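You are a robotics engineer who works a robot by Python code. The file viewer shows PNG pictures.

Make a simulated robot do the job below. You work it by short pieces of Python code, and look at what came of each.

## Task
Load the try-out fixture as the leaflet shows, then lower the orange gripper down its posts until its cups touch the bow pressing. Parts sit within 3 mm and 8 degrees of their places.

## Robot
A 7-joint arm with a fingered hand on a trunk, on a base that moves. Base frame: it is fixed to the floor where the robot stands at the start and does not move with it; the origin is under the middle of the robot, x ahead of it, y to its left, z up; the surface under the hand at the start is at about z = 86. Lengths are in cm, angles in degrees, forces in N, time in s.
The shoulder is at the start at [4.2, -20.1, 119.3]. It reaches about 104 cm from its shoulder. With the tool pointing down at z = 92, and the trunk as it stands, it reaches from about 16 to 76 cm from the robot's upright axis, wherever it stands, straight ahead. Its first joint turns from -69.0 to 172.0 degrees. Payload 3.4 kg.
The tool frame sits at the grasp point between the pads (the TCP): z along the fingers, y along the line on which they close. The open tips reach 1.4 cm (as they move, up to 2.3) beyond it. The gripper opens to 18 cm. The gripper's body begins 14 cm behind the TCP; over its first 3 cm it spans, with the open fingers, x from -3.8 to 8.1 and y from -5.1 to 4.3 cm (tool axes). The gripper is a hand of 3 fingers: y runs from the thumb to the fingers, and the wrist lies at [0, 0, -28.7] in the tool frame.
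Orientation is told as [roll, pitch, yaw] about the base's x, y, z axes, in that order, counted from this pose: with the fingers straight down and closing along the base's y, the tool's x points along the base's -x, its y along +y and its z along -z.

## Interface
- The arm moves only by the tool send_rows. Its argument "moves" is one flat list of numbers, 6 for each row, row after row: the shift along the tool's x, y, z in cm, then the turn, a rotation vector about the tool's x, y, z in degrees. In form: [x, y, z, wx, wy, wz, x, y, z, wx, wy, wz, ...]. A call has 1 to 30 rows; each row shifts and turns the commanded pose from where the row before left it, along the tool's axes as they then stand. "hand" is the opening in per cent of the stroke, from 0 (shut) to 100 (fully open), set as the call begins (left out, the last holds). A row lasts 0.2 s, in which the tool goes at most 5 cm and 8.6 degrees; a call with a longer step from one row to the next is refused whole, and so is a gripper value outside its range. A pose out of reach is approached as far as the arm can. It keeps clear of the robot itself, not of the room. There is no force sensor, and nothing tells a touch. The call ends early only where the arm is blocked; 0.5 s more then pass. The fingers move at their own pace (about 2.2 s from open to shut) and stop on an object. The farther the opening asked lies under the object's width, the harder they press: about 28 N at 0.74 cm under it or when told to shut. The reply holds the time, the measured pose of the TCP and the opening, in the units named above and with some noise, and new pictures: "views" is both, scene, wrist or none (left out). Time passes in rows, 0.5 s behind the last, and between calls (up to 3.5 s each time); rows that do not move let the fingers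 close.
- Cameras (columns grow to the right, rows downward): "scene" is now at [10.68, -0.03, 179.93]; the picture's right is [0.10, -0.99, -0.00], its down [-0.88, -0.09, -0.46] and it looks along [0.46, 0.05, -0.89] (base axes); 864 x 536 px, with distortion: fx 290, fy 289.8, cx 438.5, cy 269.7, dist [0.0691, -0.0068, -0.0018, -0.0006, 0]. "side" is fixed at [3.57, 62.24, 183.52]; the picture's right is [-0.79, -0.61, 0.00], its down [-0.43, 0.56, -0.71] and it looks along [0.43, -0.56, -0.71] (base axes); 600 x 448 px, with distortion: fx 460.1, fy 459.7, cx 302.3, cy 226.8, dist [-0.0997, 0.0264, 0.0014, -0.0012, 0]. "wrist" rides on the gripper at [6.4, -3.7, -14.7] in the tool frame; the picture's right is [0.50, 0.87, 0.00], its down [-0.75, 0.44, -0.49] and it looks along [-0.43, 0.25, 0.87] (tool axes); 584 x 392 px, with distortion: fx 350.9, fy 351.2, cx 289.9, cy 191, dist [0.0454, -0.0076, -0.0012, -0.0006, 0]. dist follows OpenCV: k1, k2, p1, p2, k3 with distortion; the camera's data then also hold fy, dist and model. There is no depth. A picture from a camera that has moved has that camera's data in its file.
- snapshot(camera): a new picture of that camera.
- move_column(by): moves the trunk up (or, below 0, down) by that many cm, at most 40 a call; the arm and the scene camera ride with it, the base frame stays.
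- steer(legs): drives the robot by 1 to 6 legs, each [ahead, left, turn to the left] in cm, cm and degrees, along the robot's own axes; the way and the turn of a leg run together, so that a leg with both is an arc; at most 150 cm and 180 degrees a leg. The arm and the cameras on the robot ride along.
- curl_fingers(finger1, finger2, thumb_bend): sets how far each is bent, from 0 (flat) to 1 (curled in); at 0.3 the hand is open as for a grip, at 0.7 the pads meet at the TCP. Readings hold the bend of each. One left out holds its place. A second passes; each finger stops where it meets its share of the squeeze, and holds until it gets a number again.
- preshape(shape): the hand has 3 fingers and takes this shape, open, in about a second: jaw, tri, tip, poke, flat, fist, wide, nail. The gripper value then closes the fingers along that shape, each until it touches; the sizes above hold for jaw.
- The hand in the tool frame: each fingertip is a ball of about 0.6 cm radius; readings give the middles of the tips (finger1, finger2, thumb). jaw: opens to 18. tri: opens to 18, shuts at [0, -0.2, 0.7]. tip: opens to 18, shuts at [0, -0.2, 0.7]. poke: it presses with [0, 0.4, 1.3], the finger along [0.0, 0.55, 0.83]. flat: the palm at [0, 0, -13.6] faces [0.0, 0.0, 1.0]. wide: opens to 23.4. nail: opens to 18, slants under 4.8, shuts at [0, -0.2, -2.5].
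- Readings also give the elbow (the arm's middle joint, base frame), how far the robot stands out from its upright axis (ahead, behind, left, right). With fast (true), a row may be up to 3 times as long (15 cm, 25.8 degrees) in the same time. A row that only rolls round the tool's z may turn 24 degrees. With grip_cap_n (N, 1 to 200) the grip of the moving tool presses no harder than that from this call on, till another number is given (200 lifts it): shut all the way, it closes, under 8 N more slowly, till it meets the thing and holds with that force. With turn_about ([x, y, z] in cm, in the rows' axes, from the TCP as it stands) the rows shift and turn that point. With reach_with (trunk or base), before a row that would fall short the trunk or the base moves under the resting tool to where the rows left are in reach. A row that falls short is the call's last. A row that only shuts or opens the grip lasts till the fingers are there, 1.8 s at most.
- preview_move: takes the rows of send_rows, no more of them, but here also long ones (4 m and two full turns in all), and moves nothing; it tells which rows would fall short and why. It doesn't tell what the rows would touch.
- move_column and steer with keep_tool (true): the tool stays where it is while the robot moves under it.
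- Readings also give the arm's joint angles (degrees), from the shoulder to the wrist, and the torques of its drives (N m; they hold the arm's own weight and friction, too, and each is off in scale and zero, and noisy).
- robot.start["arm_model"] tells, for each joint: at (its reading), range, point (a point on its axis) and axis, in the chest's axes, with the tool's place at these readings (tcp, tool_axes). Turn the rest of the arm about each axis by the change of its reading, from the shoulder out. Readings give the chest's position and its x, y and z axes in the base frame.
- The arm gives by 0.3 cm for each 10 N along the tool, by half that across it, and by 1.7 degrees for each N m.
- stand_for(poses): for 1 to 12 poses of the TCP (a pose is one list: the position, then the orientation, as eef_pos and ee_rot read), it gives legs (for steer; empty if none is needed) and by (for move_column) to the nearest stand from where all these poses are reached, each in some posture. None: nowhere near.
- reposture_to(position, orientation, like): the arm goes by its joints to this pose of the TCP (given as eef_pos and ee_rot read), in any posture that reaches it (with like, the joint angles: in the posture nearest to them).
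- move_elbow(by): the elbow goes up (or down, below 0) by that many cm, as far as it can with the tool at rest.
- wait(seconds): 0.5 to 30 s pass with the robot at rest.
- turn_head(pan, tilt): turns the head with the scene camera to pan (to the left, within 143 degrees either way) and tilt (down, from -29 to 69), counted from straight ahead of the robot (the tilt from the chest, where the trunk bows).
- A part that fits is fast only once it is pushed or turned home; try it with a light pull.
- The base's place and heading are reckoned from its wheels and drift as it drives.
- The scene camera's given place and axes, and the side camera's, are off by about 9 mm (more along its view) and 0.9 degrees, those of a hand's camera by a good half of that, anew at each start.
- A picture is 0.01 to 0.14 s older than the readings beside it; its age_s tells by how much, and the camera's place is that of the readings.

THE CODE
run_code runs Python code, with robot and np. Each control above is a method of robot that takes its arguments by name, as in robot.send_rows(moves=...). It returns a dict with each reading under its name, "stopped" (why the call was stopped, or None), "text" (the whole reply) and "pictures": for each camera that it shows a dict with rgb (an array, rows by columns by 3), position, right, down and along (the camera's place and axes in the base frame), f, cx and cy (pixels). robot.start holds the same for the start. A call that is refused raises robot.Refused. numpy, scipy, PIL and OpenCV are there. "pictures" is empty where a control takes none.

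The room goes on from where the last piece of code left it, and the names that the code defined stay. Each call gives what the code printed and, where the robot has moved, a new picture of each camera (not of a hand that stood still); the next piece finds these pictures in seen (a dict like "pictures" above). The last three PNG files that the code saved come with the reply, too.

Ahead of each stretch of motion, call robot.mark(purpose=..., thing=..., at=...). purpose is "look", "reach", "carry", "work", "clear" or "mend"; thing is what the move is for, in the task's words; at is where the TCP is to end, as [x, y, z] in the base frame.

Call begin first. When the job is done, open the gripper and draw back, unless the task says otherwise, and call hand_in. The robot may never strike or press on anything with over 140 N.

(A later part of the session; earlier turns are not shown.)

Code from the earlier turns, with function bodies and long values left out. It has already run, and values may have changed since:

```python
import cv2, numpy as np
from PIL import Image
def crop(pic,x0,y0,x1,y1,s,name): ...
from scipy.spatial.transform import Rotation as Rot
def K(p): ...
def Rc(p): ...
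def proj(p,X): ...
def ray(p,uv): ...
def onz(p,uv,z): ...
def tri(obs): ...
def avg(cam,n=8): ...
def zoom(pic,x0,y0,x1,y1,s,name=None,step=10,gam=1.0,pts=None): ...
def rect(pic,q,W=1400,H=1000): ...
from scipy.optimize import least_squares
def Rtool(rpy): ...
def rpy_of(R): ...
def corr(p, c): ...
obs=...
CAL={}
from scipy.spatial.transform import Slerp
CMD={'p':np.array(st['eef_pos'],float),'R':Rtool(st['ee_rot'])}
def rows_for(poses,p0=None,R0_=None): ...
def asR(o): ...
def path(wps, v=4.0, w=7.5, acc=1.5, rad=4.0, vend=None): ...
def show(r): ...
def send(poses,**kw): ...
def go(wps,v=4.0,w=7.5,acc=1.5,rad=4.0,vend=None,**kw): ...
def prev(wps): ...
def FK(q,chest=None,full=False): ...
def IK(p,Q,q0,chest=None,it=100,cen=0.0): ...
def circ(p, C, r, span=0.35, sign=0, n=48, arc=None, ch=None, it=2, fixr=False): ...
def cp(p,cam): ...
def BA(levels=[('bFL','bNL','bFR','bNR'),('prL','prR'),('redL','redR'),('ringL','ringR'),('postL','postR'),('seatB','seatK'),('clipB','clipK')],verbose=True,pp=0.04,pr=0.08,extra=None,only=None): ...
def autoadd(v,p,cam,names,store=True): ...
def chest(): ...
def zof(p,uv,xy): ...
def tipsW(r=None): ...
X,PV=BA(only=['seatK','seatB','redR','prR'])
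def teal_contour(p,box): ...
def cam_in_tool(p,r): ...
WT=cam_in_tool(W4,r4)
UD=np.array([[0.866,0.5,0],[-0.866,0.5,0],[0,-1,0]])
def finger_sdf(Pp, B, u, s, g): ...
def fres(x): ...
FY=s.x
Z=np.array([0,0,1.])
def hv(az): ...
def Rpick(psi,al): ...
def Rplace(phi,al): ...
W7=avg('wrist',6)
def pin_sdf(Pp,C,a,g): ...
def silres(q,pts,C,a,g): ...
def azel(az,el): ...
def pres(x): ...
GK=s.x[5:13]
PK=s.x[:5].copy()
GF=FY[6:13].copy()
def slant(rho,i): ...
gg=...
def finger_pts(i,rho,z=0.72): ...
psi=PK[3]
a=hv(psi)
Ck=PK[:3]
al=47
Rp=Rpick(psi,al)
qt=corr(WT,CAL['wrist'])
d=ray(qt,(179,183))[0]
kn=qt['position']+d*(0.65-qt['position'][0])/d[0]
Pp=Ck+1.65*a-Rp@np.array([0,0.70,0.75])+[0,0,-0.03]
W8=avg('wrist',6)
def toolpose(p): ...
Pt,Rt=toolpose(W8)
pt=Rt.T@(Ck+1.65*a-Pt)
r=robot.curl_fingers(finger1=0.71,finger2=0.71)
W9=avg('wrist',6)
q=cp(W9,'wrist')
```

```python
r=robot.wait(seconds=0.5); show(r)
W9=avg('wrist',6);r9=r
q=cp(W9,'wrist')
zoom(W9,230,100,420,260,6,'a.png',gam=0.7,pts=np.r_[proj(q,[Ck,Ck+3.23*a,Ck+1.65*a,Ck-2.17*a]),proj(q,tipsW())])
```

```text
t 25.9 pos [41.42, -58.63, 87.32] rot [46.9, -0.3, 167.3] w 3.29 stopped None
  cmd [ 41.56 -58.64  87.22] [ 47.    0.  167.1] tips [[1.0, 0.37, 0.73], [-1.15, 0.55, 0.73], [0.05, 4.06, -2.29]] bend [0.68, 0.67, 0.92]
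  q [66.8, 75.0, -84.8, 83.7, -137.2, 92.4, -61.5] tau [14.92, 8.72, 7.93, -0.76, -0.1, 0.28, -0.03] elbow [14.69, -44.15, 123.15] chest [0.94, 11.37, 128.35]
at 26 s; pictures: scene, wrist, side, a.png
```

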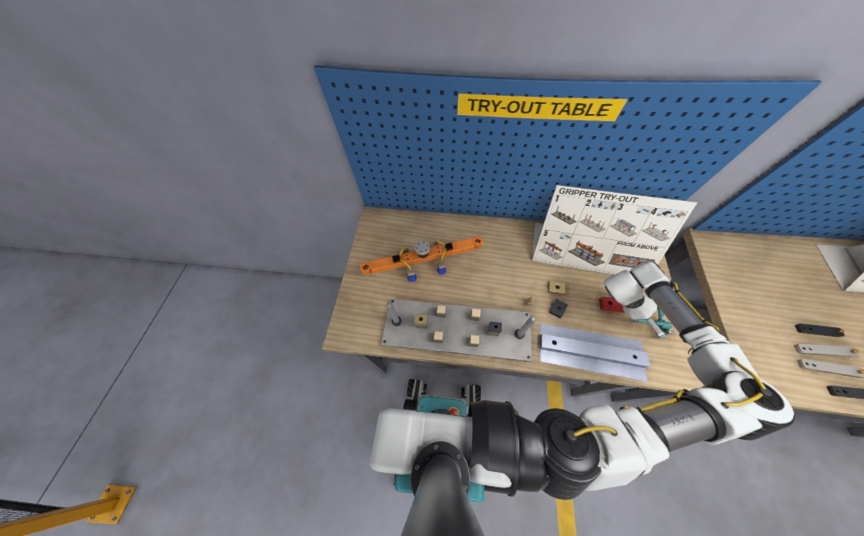

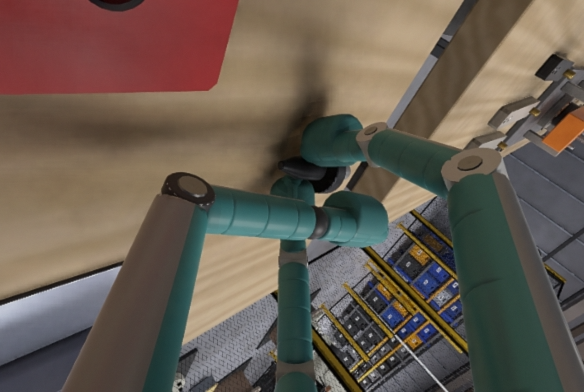

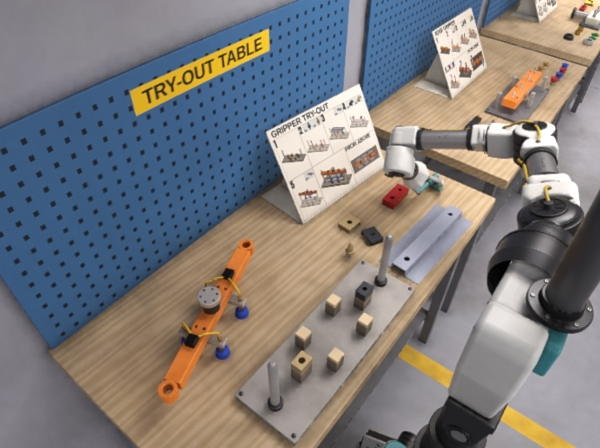

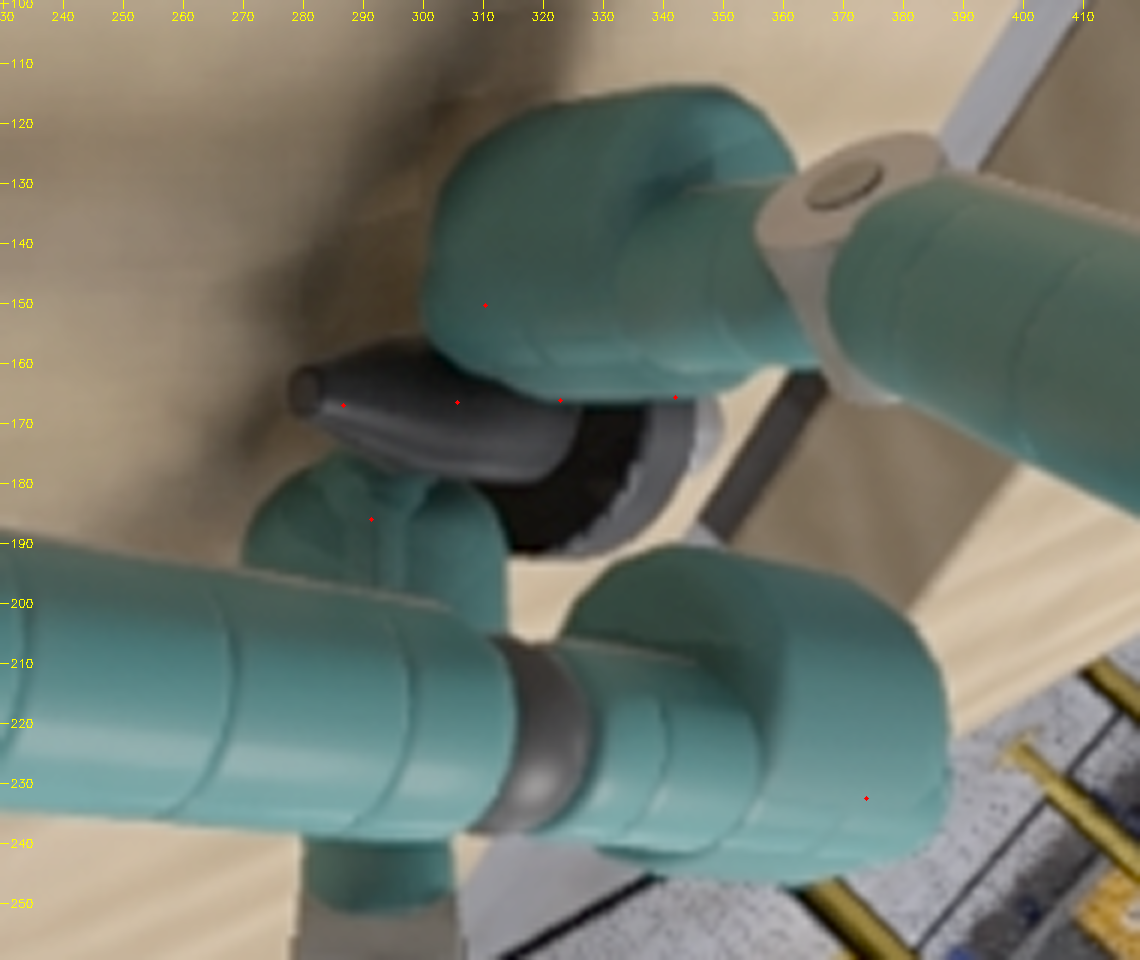

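```python
r=go([(CMD['p']+[0,0.5,7],Rp)],v=1.6,acc=0.4,vend=0.8)
W10=avg('wrist',6);r10=r;D10=avg('side',6);S10=avg('scene',6)
zoom(W10,230,100,420,260,6,'a.png',gam=0.7)
```

```text
t 28.0 pos [41.53, -58.18, 94.09] rot [46.8, -0.3, 167.2] w 3.22 stopped None
  cmd [ 41.56 -58.14  94.22] [ 47.    0.  167.1] tips [[0.69, 0.5, 0.69], [-1.39, 0.52, 0.94], [0.05, 4.06, -2.29]] bend [0.69, 0.66, 0.92]
  q [71.7, 78.6, -81.3, 89.4, -136.6, 99.7, -66.1] tau [14.92, 7.92, 8.99, -0.27, -0.26, 0.42, -0.08] elbow [13.06, -44.83, 125.46] chest [0.92, 11.36, 128.35]
at 28 s; pictures: scene, wrist, side, a.png
```

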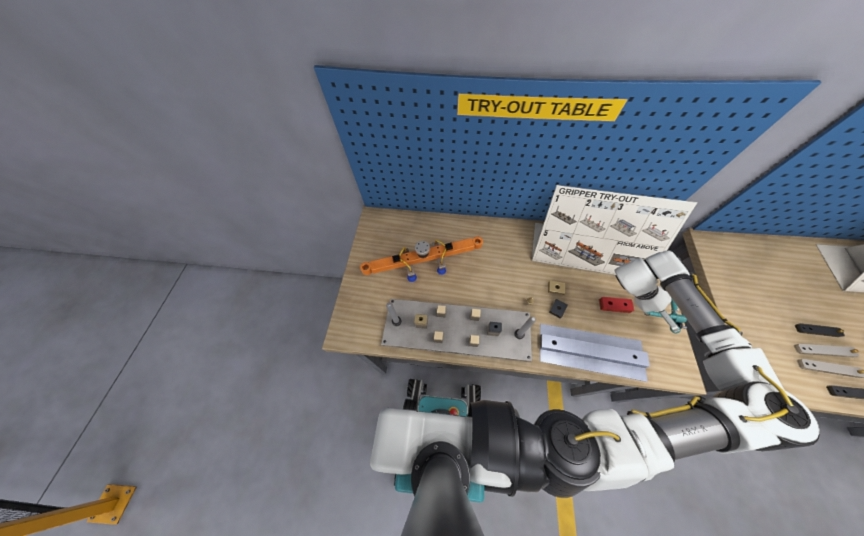

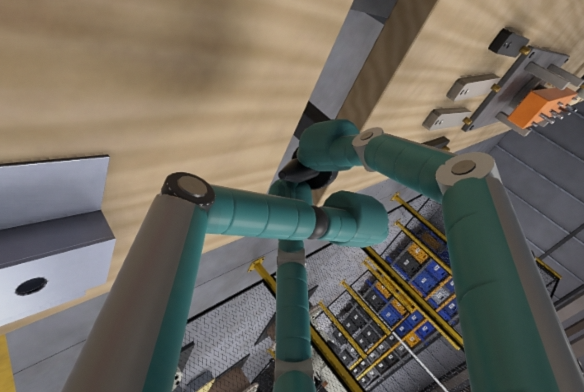

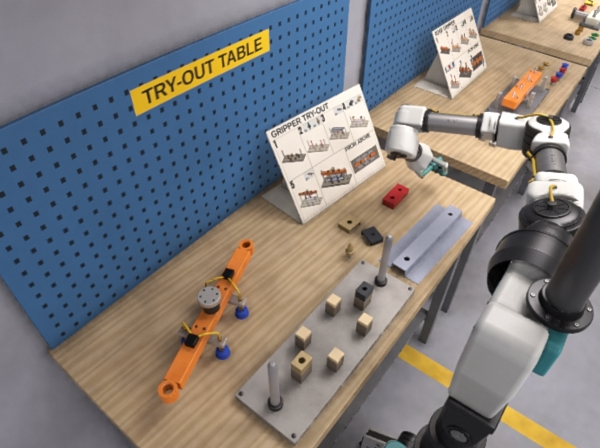

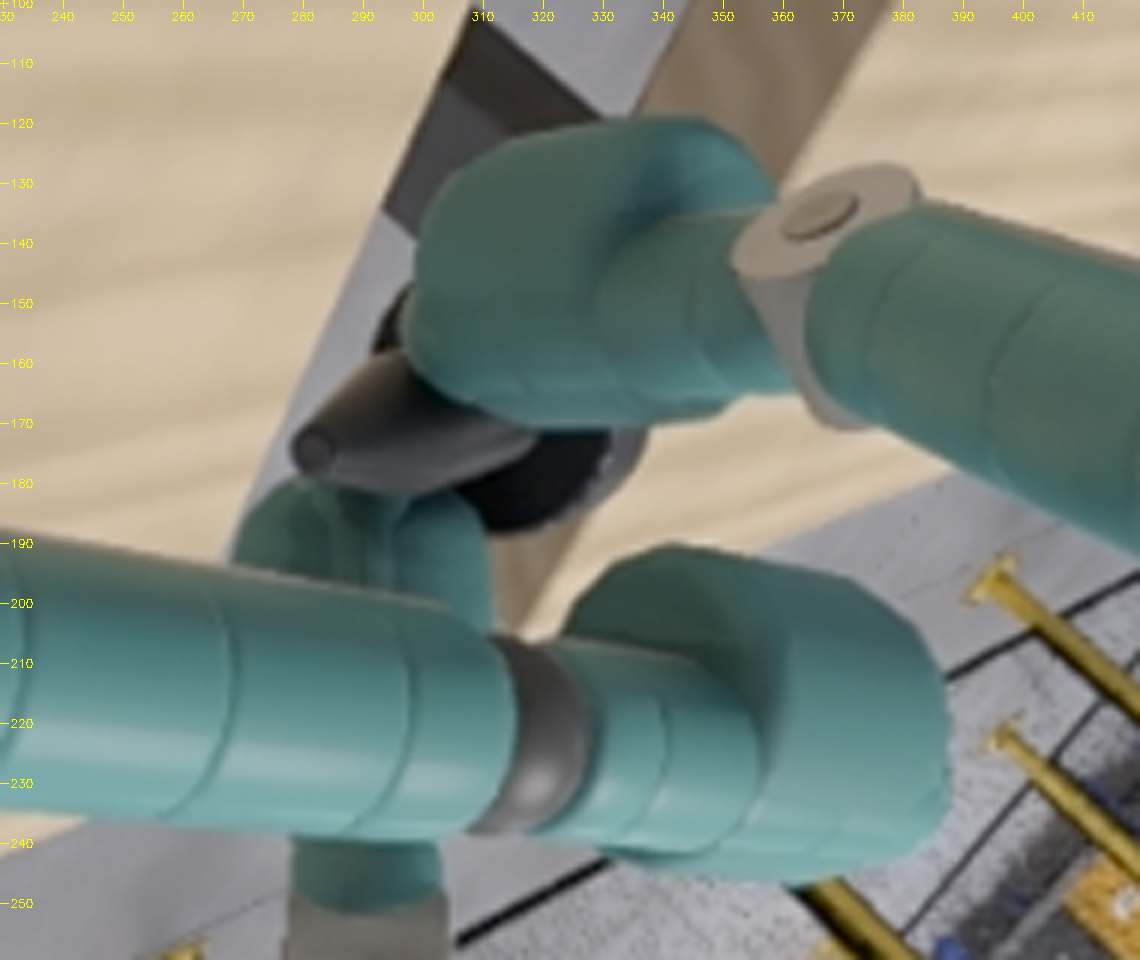

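```python
QT=corr(WT,CAL['wrist'])
def fit_inhand(pts,tipuv,g,C0,a0,extra=None,prior=None):
    e1=np.cross(a0,[1,0,0]);e1/=np.linalg.norm(e1);e2=np.cross(a0,e1)
    def un(x):
        a=a0+x[3]*e1+x[4]*e2; return x[:3],a/np.linalg.norm(a)
    def f(x):
        C,a=un(x); r=list(silres(QT,pts,C,a,g)/0.02)
        if tipuv is not None: r+=list((proj(QT,C+g[4]*a)[0]-tipuv)/0.3)
        if extra: r+=list(extra(C,a))
        return np.array(r)
    s=least_squares(f,np.r_[C0,0,0],loss='soft_l1')
    print('cost',round(s.cost,1),'sd',np.sqrt(np.diag(np.linalg.pinv(s.jac.T@s.jac))).round(3))
    return un(s.x)
def pin_outline(q,C,a,g):
    e1=np.cross(a,[1,0.1,0]);e1/=np.linalg.norm(e1);e2=np.cross(a,e1);t=np.linspace(0,2*np.pi,24,endpoint=False)[:,None]
    ring=np.cos(t)*e1+np.sin(t)*e2
    return proj(q,np.vstack([C+s*a+r*ring for s,r in[(g[1],g[0]),(-g[1],g[0]),(g[3],g[2]),(g[4],g[5]),(g[7],g[6])]]))
pp10=np.array([(278,174),(280,170.5),(285,165),(290,160.3),(292,155.5),(294.5,150.5),(297.5,147),(284,178.7),(291,181),(298,182.5),(303,181.3),(308,186.5),(313,188.3),(319,187.8),(326,184.7),(332,181),(335.5,176.5),(337.3,171.5)])
Ch,ah=fit_inhand(pp10,(281.8,174.6),GK,np.array([0,1.6,2.0]),np.array([0,-.68,-.73]))
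print(Ch.round(2),ah.round(3))
for T_ in np.array(r10['fingertips'])[:2]:
    s_=(T_-Ch)@ah;print('s',s_.round(2),'radial',(T_-Ch-s_*ah).round(2),np.linalg.norm(T_-Ch-s_*ah).round(2))
zoom(W10,260,125,370,205,11,'a.png',gam=0.6,pts=pin_outline(QT,Ch,ah,GK))
Pt,Rt=toolpose(W10)
a_=zoom(D10,410,150,460,190,18,pts=proj(cp(D10,'side'),Pt+np.array([Ch,Ch+3.23*ah,Ch-2.17*ah])@Rt.T));b_=zoom(S10,650,300,700,340,18,pts=proj(cp(S10,'scene'),Pt+np.array([Ch,Ch+3.23*ah,Ch-2.17*ah])@Rt.T))
Image.fromarray(np.hstack([a_,b_])).save('b.png')
```

```text
cost 11.0 sd [0.068 0.043 0.133 0.006 0.009]
[-0.16  1.34  2.14] [-0.067 -0.571 -0.818]
s 1.61 radial [ 0.96  0.08 -0.13] 0.97
s 1.53 radial [-1.13  0.06  0.05] 1.13
at 28 s; pictures: a.png, b.png
```

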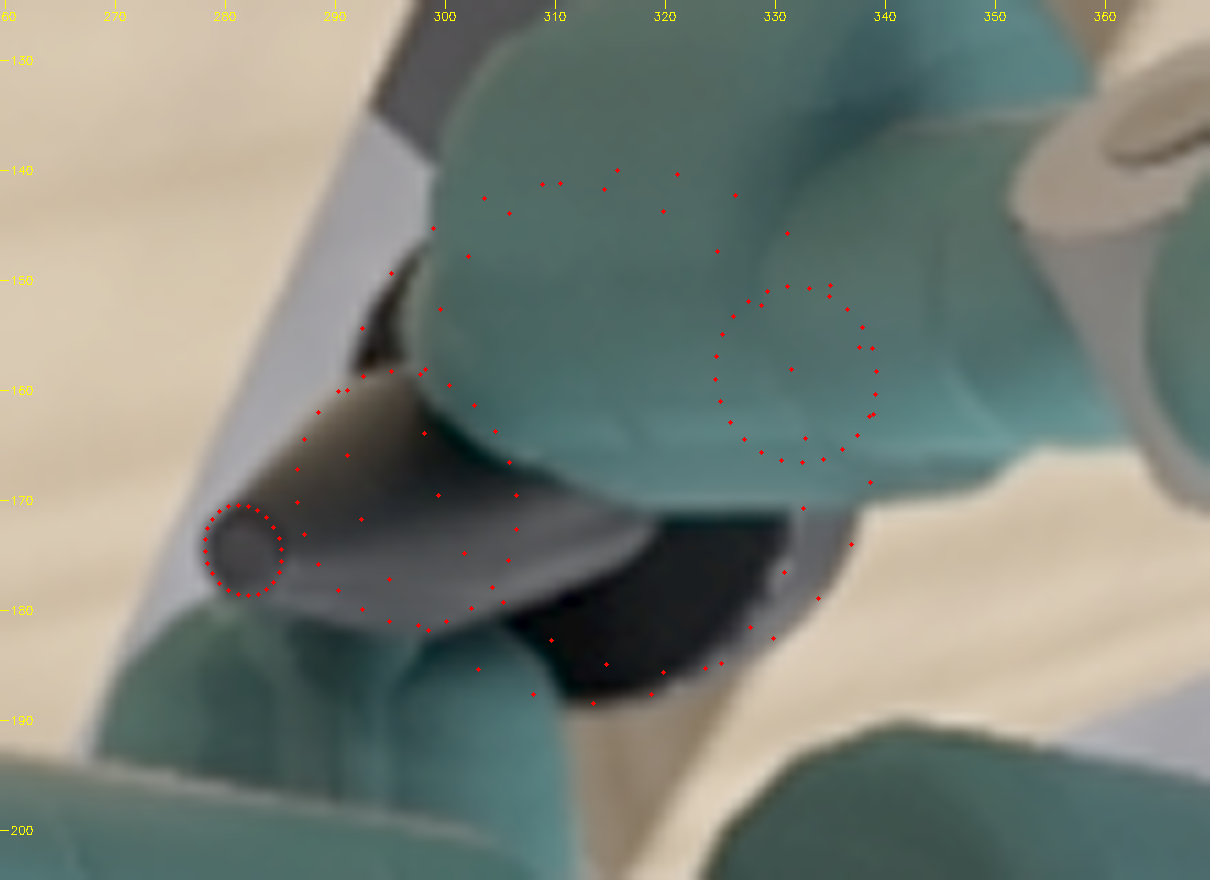

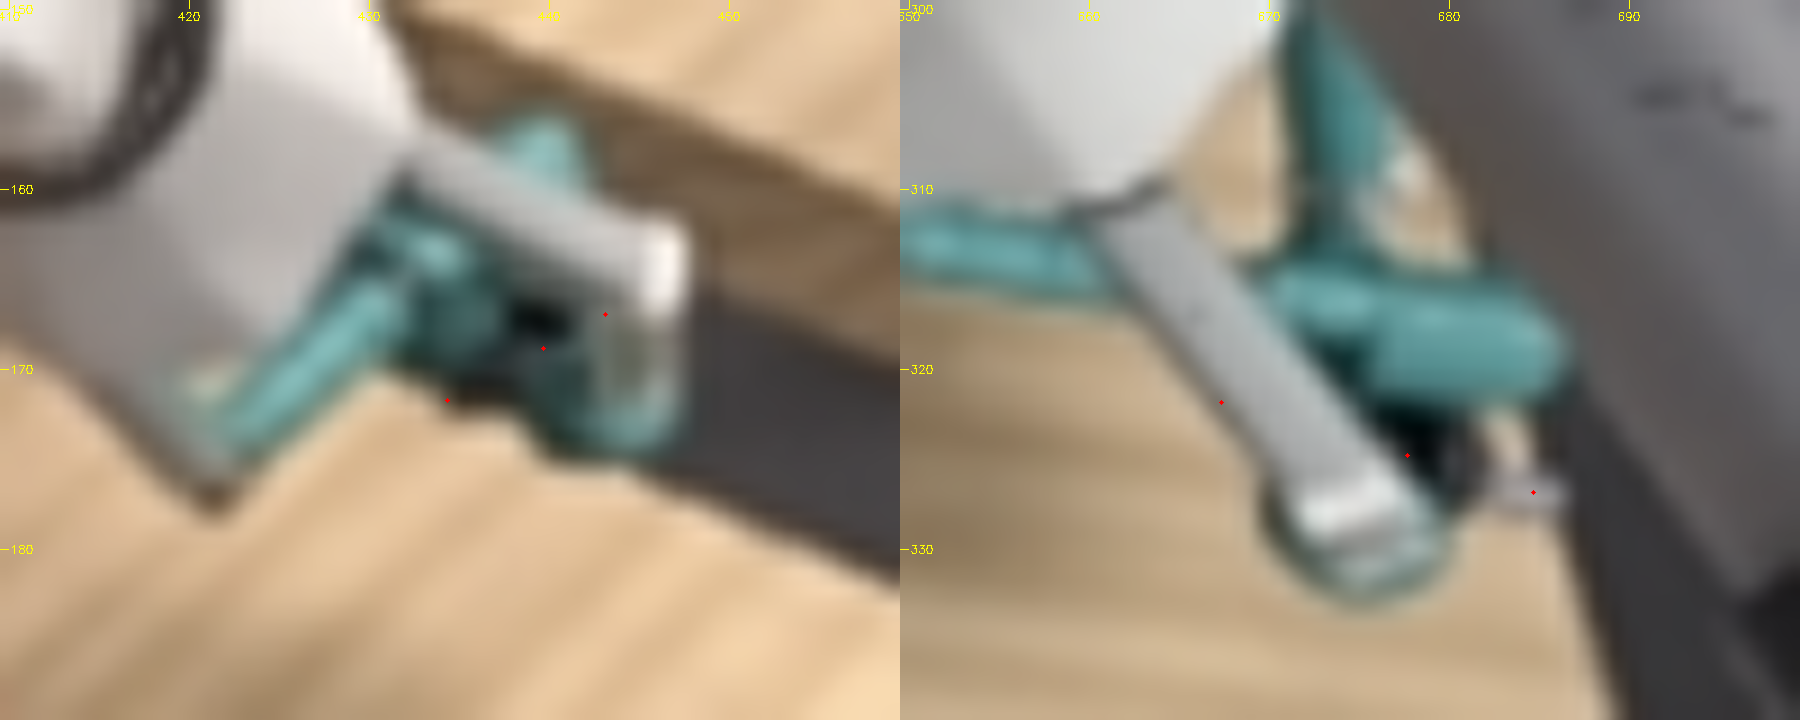

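```python
def Rupright(ah,phi):
    # rotation taking tool vector ah to +Z, hand body leaning toward azimuth phi
    b=-np.array([0,0,1.]); b=b-(b@ah)*ah; b/=np.linalg.norm(b)
    A=np.c_[ah,b,np.cross(ah,b)];B=np.c_[Z,hv(phi),np.cross(Z,hv(phi))]
    return B@A.T
Rq=Rupright(ah,0);print(rpy_of(Rq))
hole=X['seatK'].copy();print(hole)
def tcp_for(end,R): return np.array(end)-R@(Ch+GK[7]*ah)
def camat(P,R):
    q=dict(QT);q['position']=P+R@QT['position']
    for k in('right','down','along'): q[k]=R@QT[k]
    return q
for off in [(0,0,1),(3,-3,2),(2,-4,2),(4,-4,2.5),(0,-4,1.5),(-2,-3,1.5)]:
    P=tcp_for(hole+off,Rq);print(off,P.round(1),proj(camat(P,Rq),hole).round(0))
Pa=tcp_for(hole+[2,-3.5,2.0],Rq)
mid=Slerp([0,1],Rot.from_matrix([CMD['R'],Rq]))
wps=[((44.5,-42,102),mid(0.55).as_matrix()),((46,-17,103),Rq),((42,-7.5,101.5),Rq),(Pa,Rq)]
ps=path(wps,v=3.6,w=6.5,acc=0.8,rad=7)
print(len(ps))
body=np.array([[1.9,1.1,.9],[-1.9,1.1,.9],[5.4,3.1,-6.3],[-5.4,3.1,-6.3],[3.5,2,-1.8],[-3.5,2,-1.8],[0,-4.2,-6.3],[0,4,-2.3],[6.4,-3.7,-14.7],[3.3,2,-14],[-3.3,2,-14],list(Ch+GK[7]*ah)])
def postclear(ps,body):
    m=99
    for p,R in ps:
        B=p+body@R.T
        for n in('postL','postR'):
            d=np.hypot(np.linalg.norm(B[:,:2]-X[n][:2],axis=1),np.maximum(B[:,2]-X[n][2],0)); m=min(m,d.min())
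    return m
print('post clearance',postclear(ps,body),'low',min((p+body@R.T)[:,2].min() for p,R in ps))
print(robot.preview_move(moves=rows_for(ps))['text'])
```

```text
[-34.89455291  -3.82913965 -95.4692963 ]
[34.23136964 -3.52446868 94.25239469]
(0, 0, 1) [34.4 -3.2 99.9] [[339. 156.]]
(3, -3, 2) [ 37.4  -6.2 100.9] [[329.  88.]]
(2, -4, 2) [ 36.4  -7.2 100.9] [[350.  80.]]
(4, -4, 2.5) [ 38.4  -7.2 101.4] [[327.  65.]]
(0, -4, 1.5) [ 34.4  -7.2 100.4] [[375.  95.]]
(-2, -3, 1.5) [ 32.4  -6.2 100.4] [[396. 129.]]
28
post clearance 4.490345962135648 low 93.51197670292729
every row is in reach
fingertips at the last pose, as now bent (base frame): [[36.5, -6.1, 100.1], [36.2, -8.2, 100.0], [41.1, -7.2, 100.5]]
at 28 s; pictures: scene, wrist, side
```

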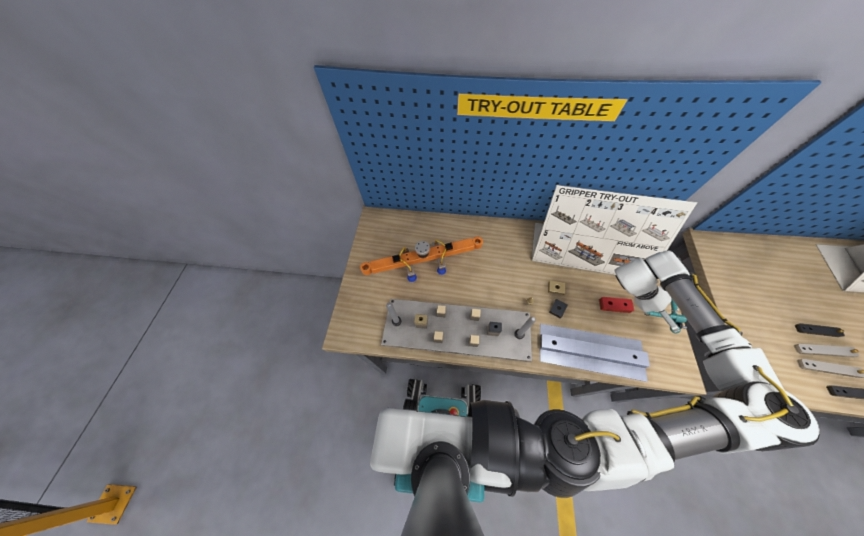

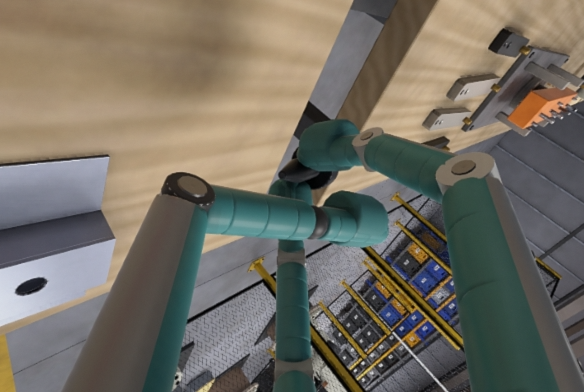

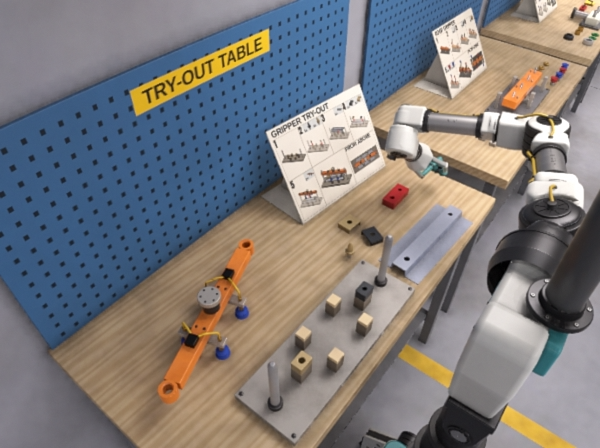

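```python
robot.mark(purpose='carry',thing='black locating pin',at=list(map(float,tcp_for(hole-[0,0,1.7],Rq).round(1))))
Pa=tcp_for(hole+[2.5,-2.6,1.8],Rq)
wps=[((44.5,-42,102),mid(0.55).as_matrix()),((46,-17,103),Rq),((42,-7,101.5),Rq),(Pa,Rq)]
ps=path(wps,v=3.6,w=6.5,acc=0.8,rad=7);print(len(ps),postclear(ps,body))
r=send(ps)
W11=avg('wrist',6);r11=r;D11=avg('side',8);S11=avg('scene',6)
q=cp(W11,'wrist')
zoom(W11,240,50,420,210,6,'a.png',gam=0.6,pts=np.r_[pin_outline(QT,Ch,ah,GK),proj(q,hole)])
zoom(D11,320,235,400,325,10,'b.png',gam=0.7)
```

```text
28 5.5176383291968545
t 34.5 pos [37.0, -5.79, 100.8] rot [-35.0, -3.7, -95.4] w 3.19 stopped None
  cmd [ 36.89  -5.81 100.73] [-34.9  -3.8 -95.5] tips [[0.67, 0.53, 0.73], [-1.38, 0.54, 0.92], [0.05, 4.06, -2.29]] bend [0.69, 0.66, 0.92]
  q [95.7, 45.9, -106.4, 94.8, -62.1, 100.6, -125.7] tau [21.87, 0.63, 8.49, -1.36, 0.91, 0.41, -0.12] elbow [31.72, -33.12, 130.14] chest [0.97, 11.59, 128.38]
at 35 s; pictures: scene, wrist, side, a.png, b.png
```

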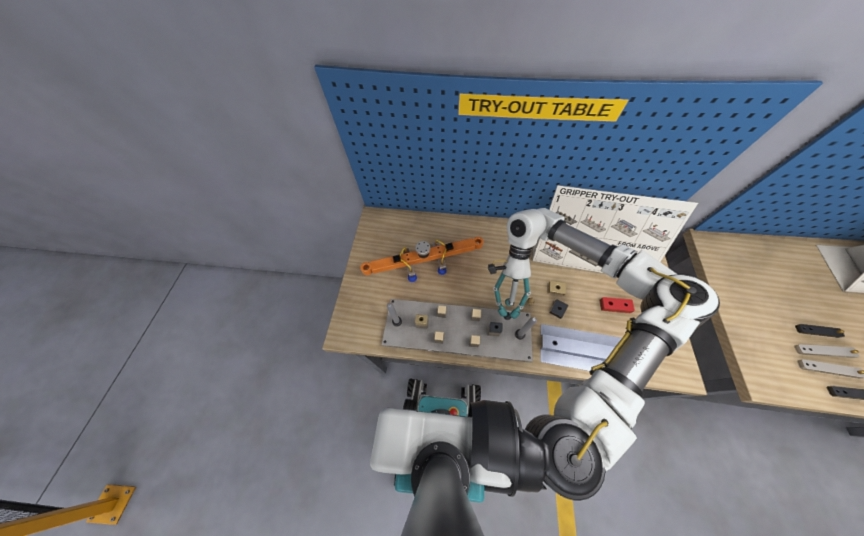

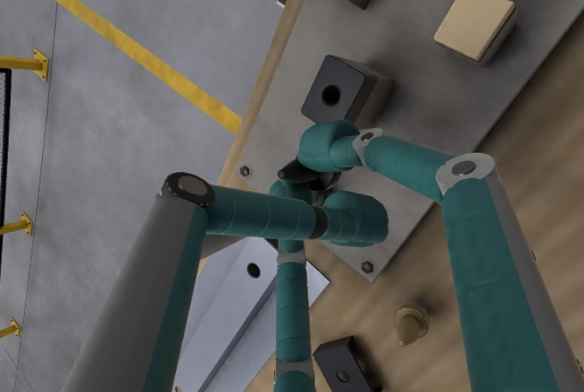

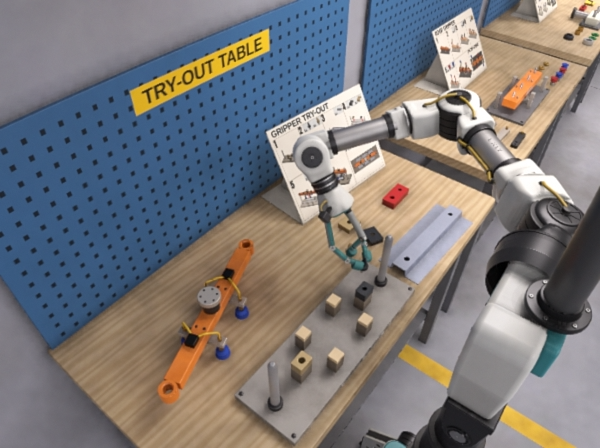

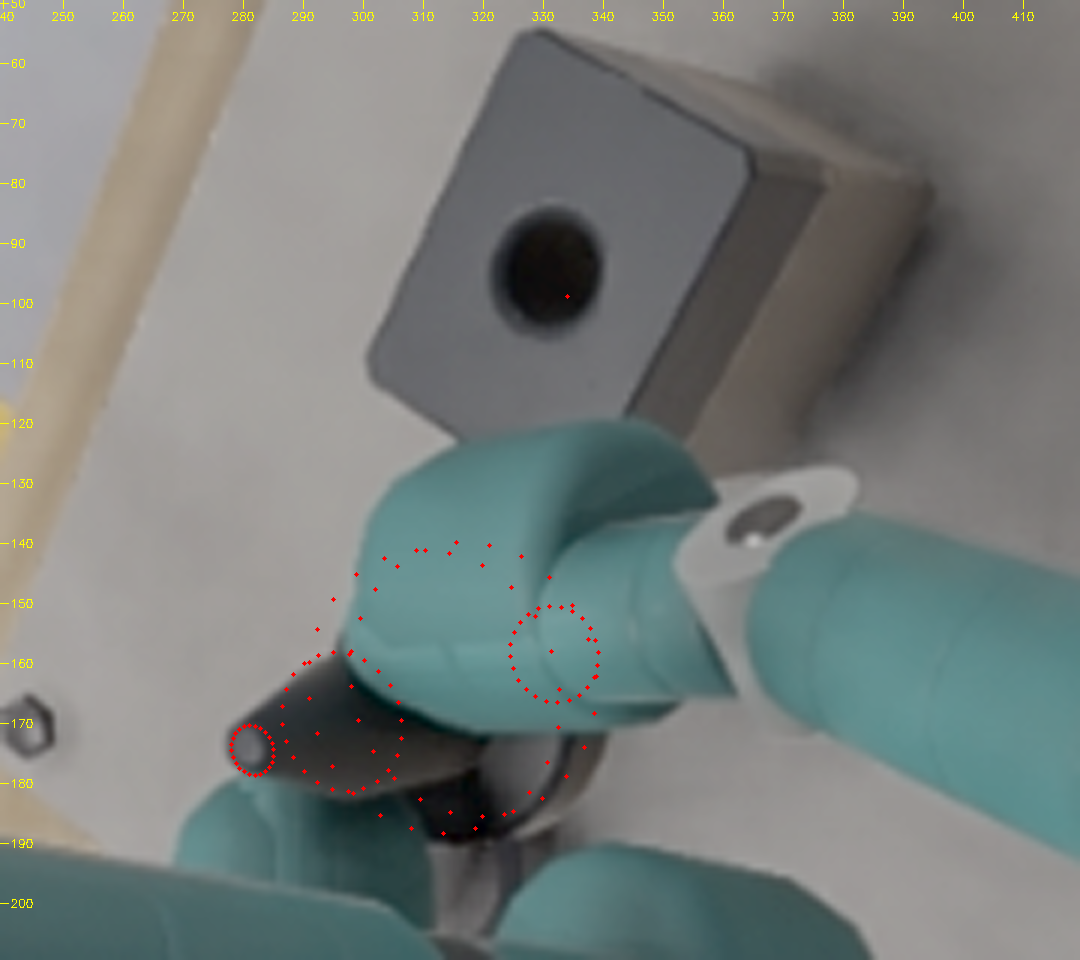

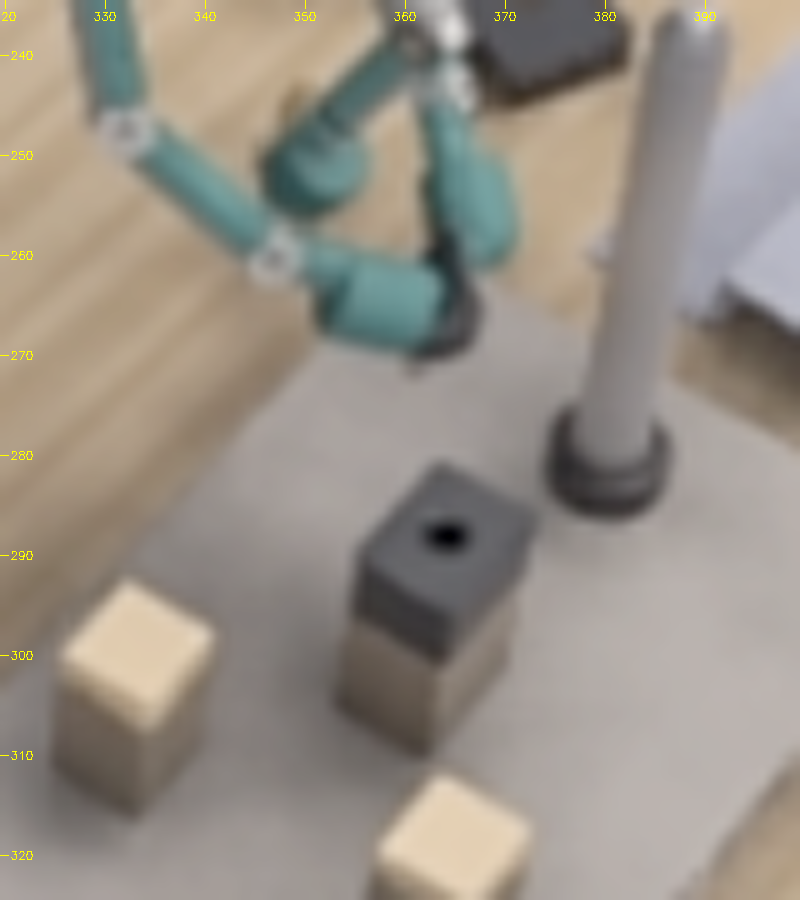

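```python
autoadd('W11',W11,'wrist',['seatK','bFR','bNR','prL','clipK'])
autoadd('W7',W7,'wrist',['prR'])
autoadd('S11',S11,'scene',['seatB','seatK','bFL','bNL','bNR','prL','clipB','clipK','redL','redR'])
zoom(W11,230,240,450,392,6,'a.png',gam=0.6,pts=[obs[n]['W11'] for n in obs if 'W11' in obs[n]])
zoom(W11,265,140,355,205,14,'b.png',gam=0.5,step=5)
X,PV=BA(pp=0.06,pr=0.12)
```

```text
W11 seatK [-0.33  0.08  0.  ] 0.64 0.013 [330.5  95.1]
W11 bFR [-0.33  0.01  0.  ] 0.53 0.021 [366.9 266.9]
W11 bNR [-0.36 -0.04  0.  ] 0.56 0.022 [244.1 170.7]
W11 prL [-0.39 -0.07  0.  ] 0.84 0.013 [253.1 270.1]
W11 clipK [-0.24 -0.1   0.  ] 0.63 0.028 [343.5 376.3]
W7 prR [ 0.12 -0.15  0.  ] 0.67 0.007 [ 13.9 288.3]
S11 seatB [0.07 0.11 0.  ] 0.65 0.039 [420.7 318.6]
S11 seatK [-0.14  0.04  0.  ] 0.44 0.021 [496.  326.9]
S11 bFL [0.14 0.01 0.  ] 0.39 0.073 [392.5 300.7]
S11 bNL [0.04 0.01 0.  ] 0.39 0.056 [384.5 341.4]
S11 bNR [ 0.09 -0.1   0.  ] 0.43 0.03 [528.9 357.1]
S11 prL [ 0.   -0.03  0.  ] 0.68 0.037 [554.6 342.6]
S11 clipB [-0.05  0.02  0.  ] 0.67 0.051 [557.5 287.1]
S11 clipK [-0.09 -0.09  0.  ] 0.6 0.053 [559.4 308.1]
S11 redL [-0.03  0.01  0.  ] 0.64 0.049 [610.4 303. ]
S11 redR [-0.07 -0.1   0.  ] 0.43 0.089 [625.9 304.6]
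cost 37.9 n 165
scene [-0.05  0.83  0.2  -0.28 -0.04  0.26] [0.24 0.29 0.28 0.18 0.16 0.15]
side [ 0.23 -0.44  0.31  0.65  0.15 -0.36] [0.28 0.33 0.39 0.14 0.12 0.16]
wrist [-0.31  0.41 -0.32 -0.18  0.27  0.1 ] [0.1  0.11 0.1  0.12 0.15 0.12]
   S0 [ 0.06  0.04 -0.11  0.03 -0.04  0.09]
   W0 [-0.08  0.06  0.03 -0.09  0.11  0.08]
   W1 [ 0.02 -0.   -0.03  0.02  0.11 -0.01]
   W2 [-0.   -0.02  0.03  0.03 -0.05  0.05]
   S2 [-0.01 -0.   -0.   -0.01  0.02  0.02]
   W3 [-0.06  0.01 -0.04 -0.05 -0.12  0.03]
   W4 [ 0.01 -0.    0.02  0.02  0.03 -0.06]
   W11 [ 0.02 -0.    0.01  0.03  0.04 -0.  ]
   W7 [-0.    0.03 -0.01 -0.04 -0.01 -0.03]
   S11 [ 0.01  0.    0.01 -0.01 -0.01 -0.04]
bFL [41.91 33.4  88.33] [0.21 0.2  0.18] S0:0.0,0.1 D0:-0.1,-0.0 S2:0.0,-0.1 S11:-0.0,0.2
bNL [27.08 33.52 88.33] [0.22 0.2  0.18] S0:0.0,0.1 D0:-0.1,-0.0 S2:0.0,0.1 S11:-0.0,-0.0
bFR [ 41.45 -15.36  88.33] [0.1  0.07 0.18] S0:0.2,0.0 D0:0.2,-0.0 W0:0.2,0.1 W1:0.2,-0.1 S2:0.0,-0.0 W3:-0.1,0.1 W11:0.1,0.1
bNR [ 26.7  -15.19  88.34] [0.13 0.08 0.18] S0:0.1,-0.1 D0:0.0,0.0 S2:0.1,-0.1 W11:0.0,0.0 S11:-0.2,0.3
seatB [34.32 21.5  94.5 ] [0.18 0.16 0.17] S0:-0.1,0.0 D0:-0.1,0.0 S2:-0.0,-0.0 S11:0.3,0.1
seatK [34.13 -3.45 94.5 ] [0.13 0.09 0.17] S0:-0.1,-0.0 D0:-0.1,0.1 W0:-0.2,-0.1 W1:0.2,-0.0 S2:0.1,0.0 W11:-0.0,-0.1 S11:0.1,-0.4
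postL [ 34.38  30.49 105.49] [0.19 0.18 0.17] S0:-0.2,-0.2 D0:0.4,0.1 S2:0.1,-0.4
postR [ 34.07 -12.42 105.5 ] [0.1  0.07 0.16] S0:0.1,0.3 D0:-0.1,-0.2 W0:-0.1,0.0 S2:-0.4,0.2 W1:-0.1,0.0
clipB [ 53.59 -27.03  87.89] [0.08 0.06 0.18] S0:-0.0,-0.1 D0:0.0,0.1 W0:-0.3,0.1 W1:-0.1,0.2 W2:-0.1,-0.2 S2:-0.0,0.1 W3:0.2,0.2 S11:0.1,-0.0
clipK [ 45.34 -26.86  87.91] [0.08 0.06 0.18] D0:-0.1,0.1 W0:-0.3,0.2 W1:-0.2,-0.1 W2:-0.1,0.2 S2:-0.0,-0.0 W3:0.1,-0.0 W4:0.1,-0.1 W11:-0.2,-0.3 S11:-0.2,-0.2
prL [ 32.4  -23.92  88.56] [0.11 0.07 0.17] S0:0.0,0.1 D0:-0.1,-0.0 S2:-0.1,0.1 W3:0.1,0.0 W11:0.1,0.2 S11:-0.1,0.1
prR [ 30.56 -48.84  88.56] [0.1  0.07 0.16] S0:-0.0,-0.1 D0:0.1,-0.1 S2:-0.2,0.0 W3:0.1,-0.1 W4:-0.1,0.0 W7:-0.0,0.1
redL [ 48.81 -44.51  88.47] [0.07 0.06 0.18] S0:-0.1,-0.1 D0:-0.1,0.1 W2:-0.2,-0.0 S2:0.1,0.0 W3:0.1,0.2 S11:0.1,0.0
redR [ 48.79 -49.52  88.49] [0.07 0.06 0.18] S0:0.0,0.1 D0:-0.0,0.2 W2:-0.3,-0.1 S2:-0.0,0.0 W3:-0.1,0.0 W4:0.1,0.0 S11:-0.2,-0.1
ringL [51.7  43.96 95.  ] [0.22 0.24 0.21] S0:-0.1,-0.1 D0:0.0,-0.1 S2:-0.1,0.2
ringR [66.77  3.72 95.01] [0.15 0.14 0.2 ] S0:0.2,-0.3 D0:-0.0,0.0 W0:0.2,-0.7 S2:-0.1,-0.2
flange [59.34 23.76 99.41] [0.18 0.18 0.2 ] S0:0.3,0.3 D0:-0.0,0.1 W0:-0.1,0.8 S2:-0.1,0.1
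pinKtip [ 42.66 -53.86  91.58] [0.08 0.07 0.18] W2:0.2,-0.4 S2:0.2,-0.2 S0:-0.3,-0.0 W3:-0.2,-0.0 D0:0.2,-0.1
pinKcol [ 42.64 -53.83  88.82] [0.08 0.07 0.19] W2:0.4,0.3 S2:0.1,0.1 S0:0.1,0.1 W3:0.0,-0.1
pinBtip [ 46.63 -16.47  91.68] [0.1  0.09 0.18] W3:-0.2,-0.2 W0:0.6,-0.0 D0:0.0,-0.4
pinBcol [ 46.62 -16.54  88.95] [0.1  0.1  0.19] W3:-0.2,0.2 W0:0.1,-0.3
at 35 s; pictures: a.png, b.png
```

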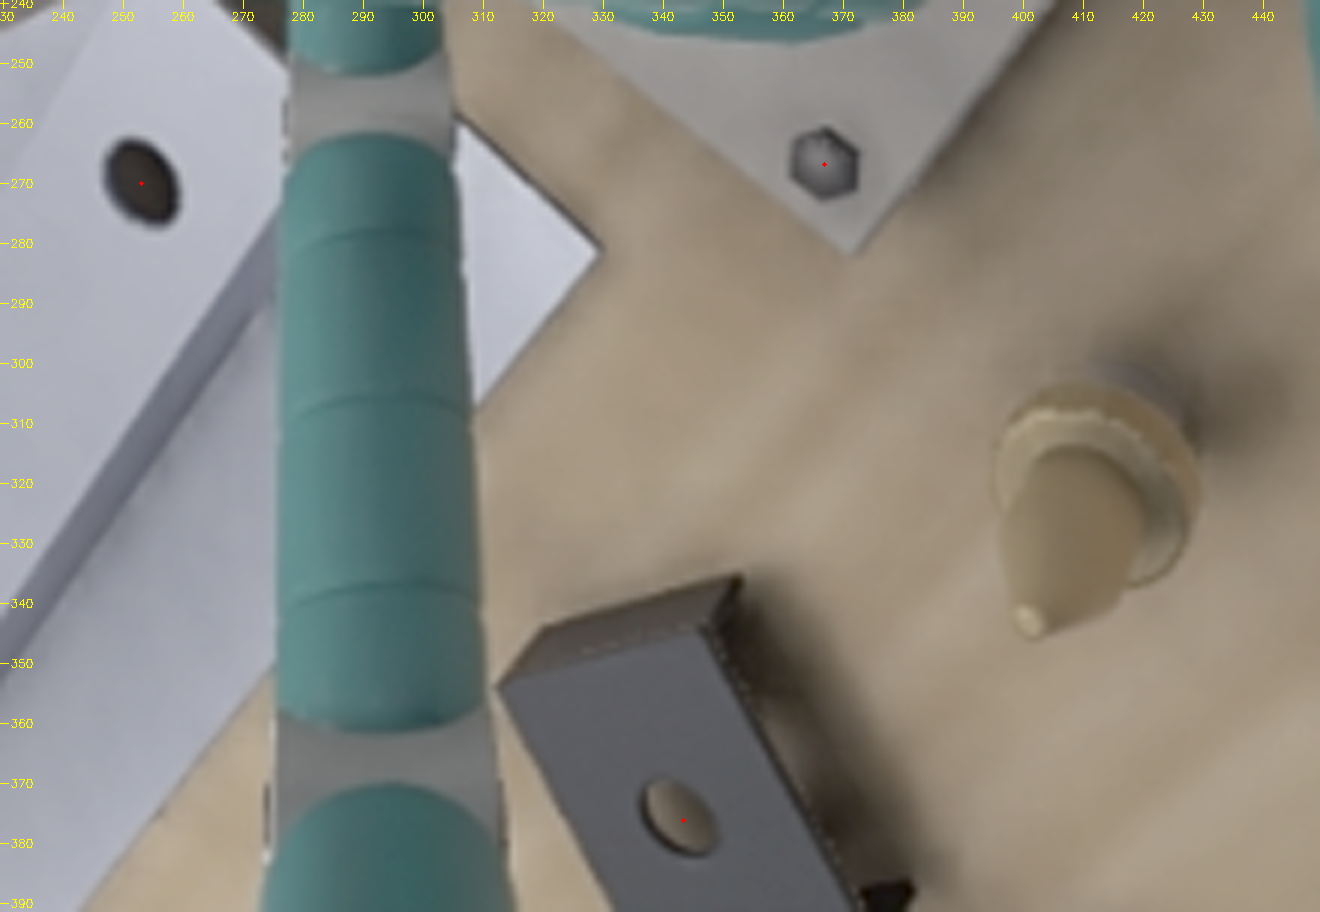

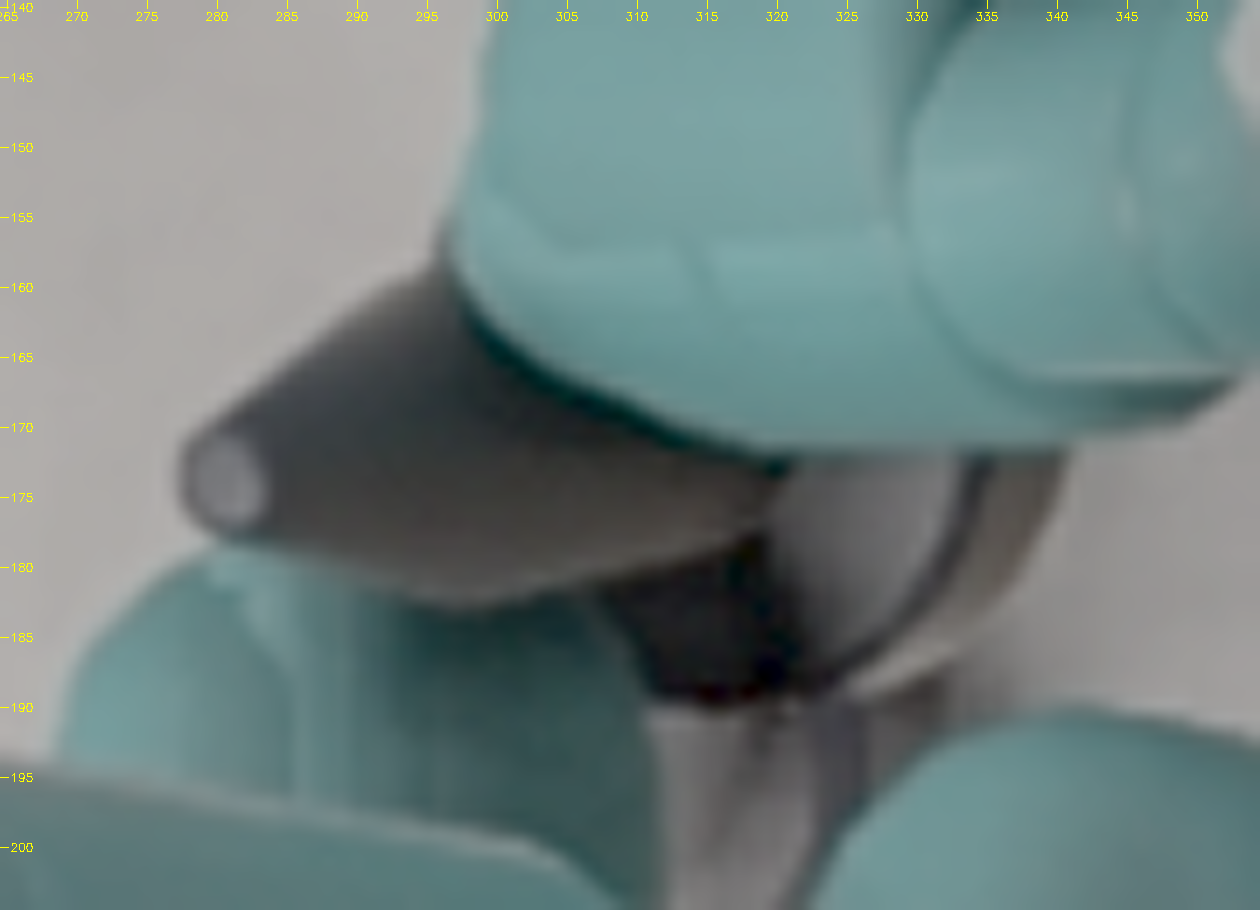

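```python
def tcp_cam(c):
    q=corr(WT,c); return Rc(q)@(np.array([0,0,0.7])-q['position'])
print(tcp_cam(FY[:6]).round(2),tcp_cam(CAL['wrist']).round(2))
EX=lambda C,X:(tcp_cam(C['wrist'])-tcp_cam(FY[:6]))/[0.06,0.08,0.15]
obs['pinBtip']['W11']=(400.6,342.8)
X,PV=BA(pp=0.06,pr=0.12,extra=EX,only=['seatK','seatB','pinBtip','prL','prR'])
print(tcp_cam(CAL['wrist']).round(2))
QT=corr(WT,CAL['wrist'])
def toolpose_c(q):
    # tool pose from a corrected wrist view
    Rt=Rc(q).T@Rc(QT); return q['position']-Rt@QT['position'],Rt
Pt,Rt=toolpose_c(PV['W11']);print(Pt.round(2),rpy_of(Rt).round(2))
pp11=np.array([(277.2,173.5),(279,170.3),(283,167.2),(288,163),(293,159.6),(282,178.1),(287,179.3),(292,181.4),(297.5,182.9),(303,181.9),(311,189.6),(315.5,190.3),(333,186),(337,181.3),(339.5,176.5),(340.7,172.5),(295.6,156.5)])
tm=np.array(r11['fingertips'])[:2].mean(0)
def ex(C,a):
    d=tm-C; d=d-(d@a)*a; return d/0.1
Ch,ah=fit_inhand(pp11,(280.7,173.9),GK,Ch,ah,extra=ex)
print(Ch.round(2),ah.round(3),'world axis',(Rt@ah).round(3),'end',(Pt+Rt@(Ch+GK[7]*ah)).round(2),'s',(tm-Ch)@ah)
zoom(W11,260,125,370,205,11,'a.png',gam=0.6,pts=pin_outline(QT,Ch,ah,GK))
a_=zoom(D11,345,245,385,295,16,gam=0.8,pts=np.r_[pin_outline(cp(D11,'side'),Pt+Rt@Ch,Rt@ah,GK)[::2],proj(cp(D11,'side'),X['seatK'])]);b_=zoom(S11,485,290,525,340,16,gam=0.8,pts=np.r_[pin_outline(PV['S11'],Pt+Rt@Ch,Rt@ah,GK)[::2],proj(PV['S11'],X['seatK'])])
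Image.fromarray(np.hstack([a_,b_])).save('b.png')
```

```text
[ 0.25 -1.52 17.21] [ 0.23 -1.62 17.36]
cost 42.5 n 170
scene [-0.07  0.96  0.21 -0.26 -0.04  0.21] [0.24 0.29 0.26 0.18 0.15 0.14]
side [ 0.35 -0.28  0.29  0.69  0.11 -0.38] [0.27 0.31 0.36 0.14 0.12 0.15]
wrist [-0.3   0.32 -0.27 -0.21  0.26  0.04] [0.07 0.07 0.07 0.11 0.13 0.11]
   S0 [ 0.07  0.03 -0.11  0.04 -0.04  0.09]
   W0 [-0.07  0.05  0.01 -0.07  0.13  0.09]
   W1 [ 0.03 -0.01 -0.03  0.03  0.15 -0.  ]
   W2 [-0.   -0.02  0.02  0.03 -0.05  0.06]
   S2 [-0.01 -0.   -0.   -0.01  0.02  0.02]
   W3 [-0.05  0.01 -0.04 -0.06 -0.11  0.02]
   W4 [ 0.02 -0.    0.02  0.01  0.03 -0.06]
   W11 [ 0.03  0.01  0.02  0.01  0.03 -0.03]
   W7 [-0.01  0.03 -0.01 -0.04 -0.02 -0.02]
   S11 [ 0.    0.01  0.01 -0.01 -0.01 -0.04]
seatB [34.24 21.5  94.4 ] [0.15 0.14 0.13] S0:-0.1,0.0 D0:-0.1,0.0 S2:-0.0,-0.0 S11:0.3,0.1
seatK [34.06 -3.45 94.39] [0.1  0.08 0.12] S0:-0.1,0.0 D0:-0.1,0.1 W0:-0.1,-0.1 W1:0.3,-0.0 S2:0.1,0.0 W11:-0.1,0.1 S11:0.1,-0.3
prL [ 32.36 -23.94  88.47] [0.08 0.06 0.11] S0:0.0,0.1 D0:-0.1,-0.0 S2:-0.1,0.1 W3:0.0,0.0 W11:0.1,0.2 S11:-0.1,0.1
prR [ 30.54 -48.88  88.47] [0.08 0.06 0.11] S0:-0.0,-0.1 D0:0.1,-0.1 S2:-0.2,0.0 W3:0.1,-0.1 W4:-0.1,-0.0 W7:-0.0,0.1
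pinBtip [ 46.54 -16.58  91.7 ] [0.07 0.07 0.12] W3:0.0,0.0 W0:0.1,-0.4 D0:0.4,-0.8 W11:0.5,-0.1
[ 0.23 -1.54 17.31]
[ 36.77  -5.81 100.85] [-34.99  -3.68 -95.54]
cost 9.2 sd [0.047 0.037 0.104 0.007 0.008]
[-0.17  1.55  1.88] [-0.083 -0.638 -0.766] world axis [-0.085 -0.01   0.996] end [37.12 -6.14 96.28] s 1.4707748795917217
at 35 s; pictures: a.png, b.png
```

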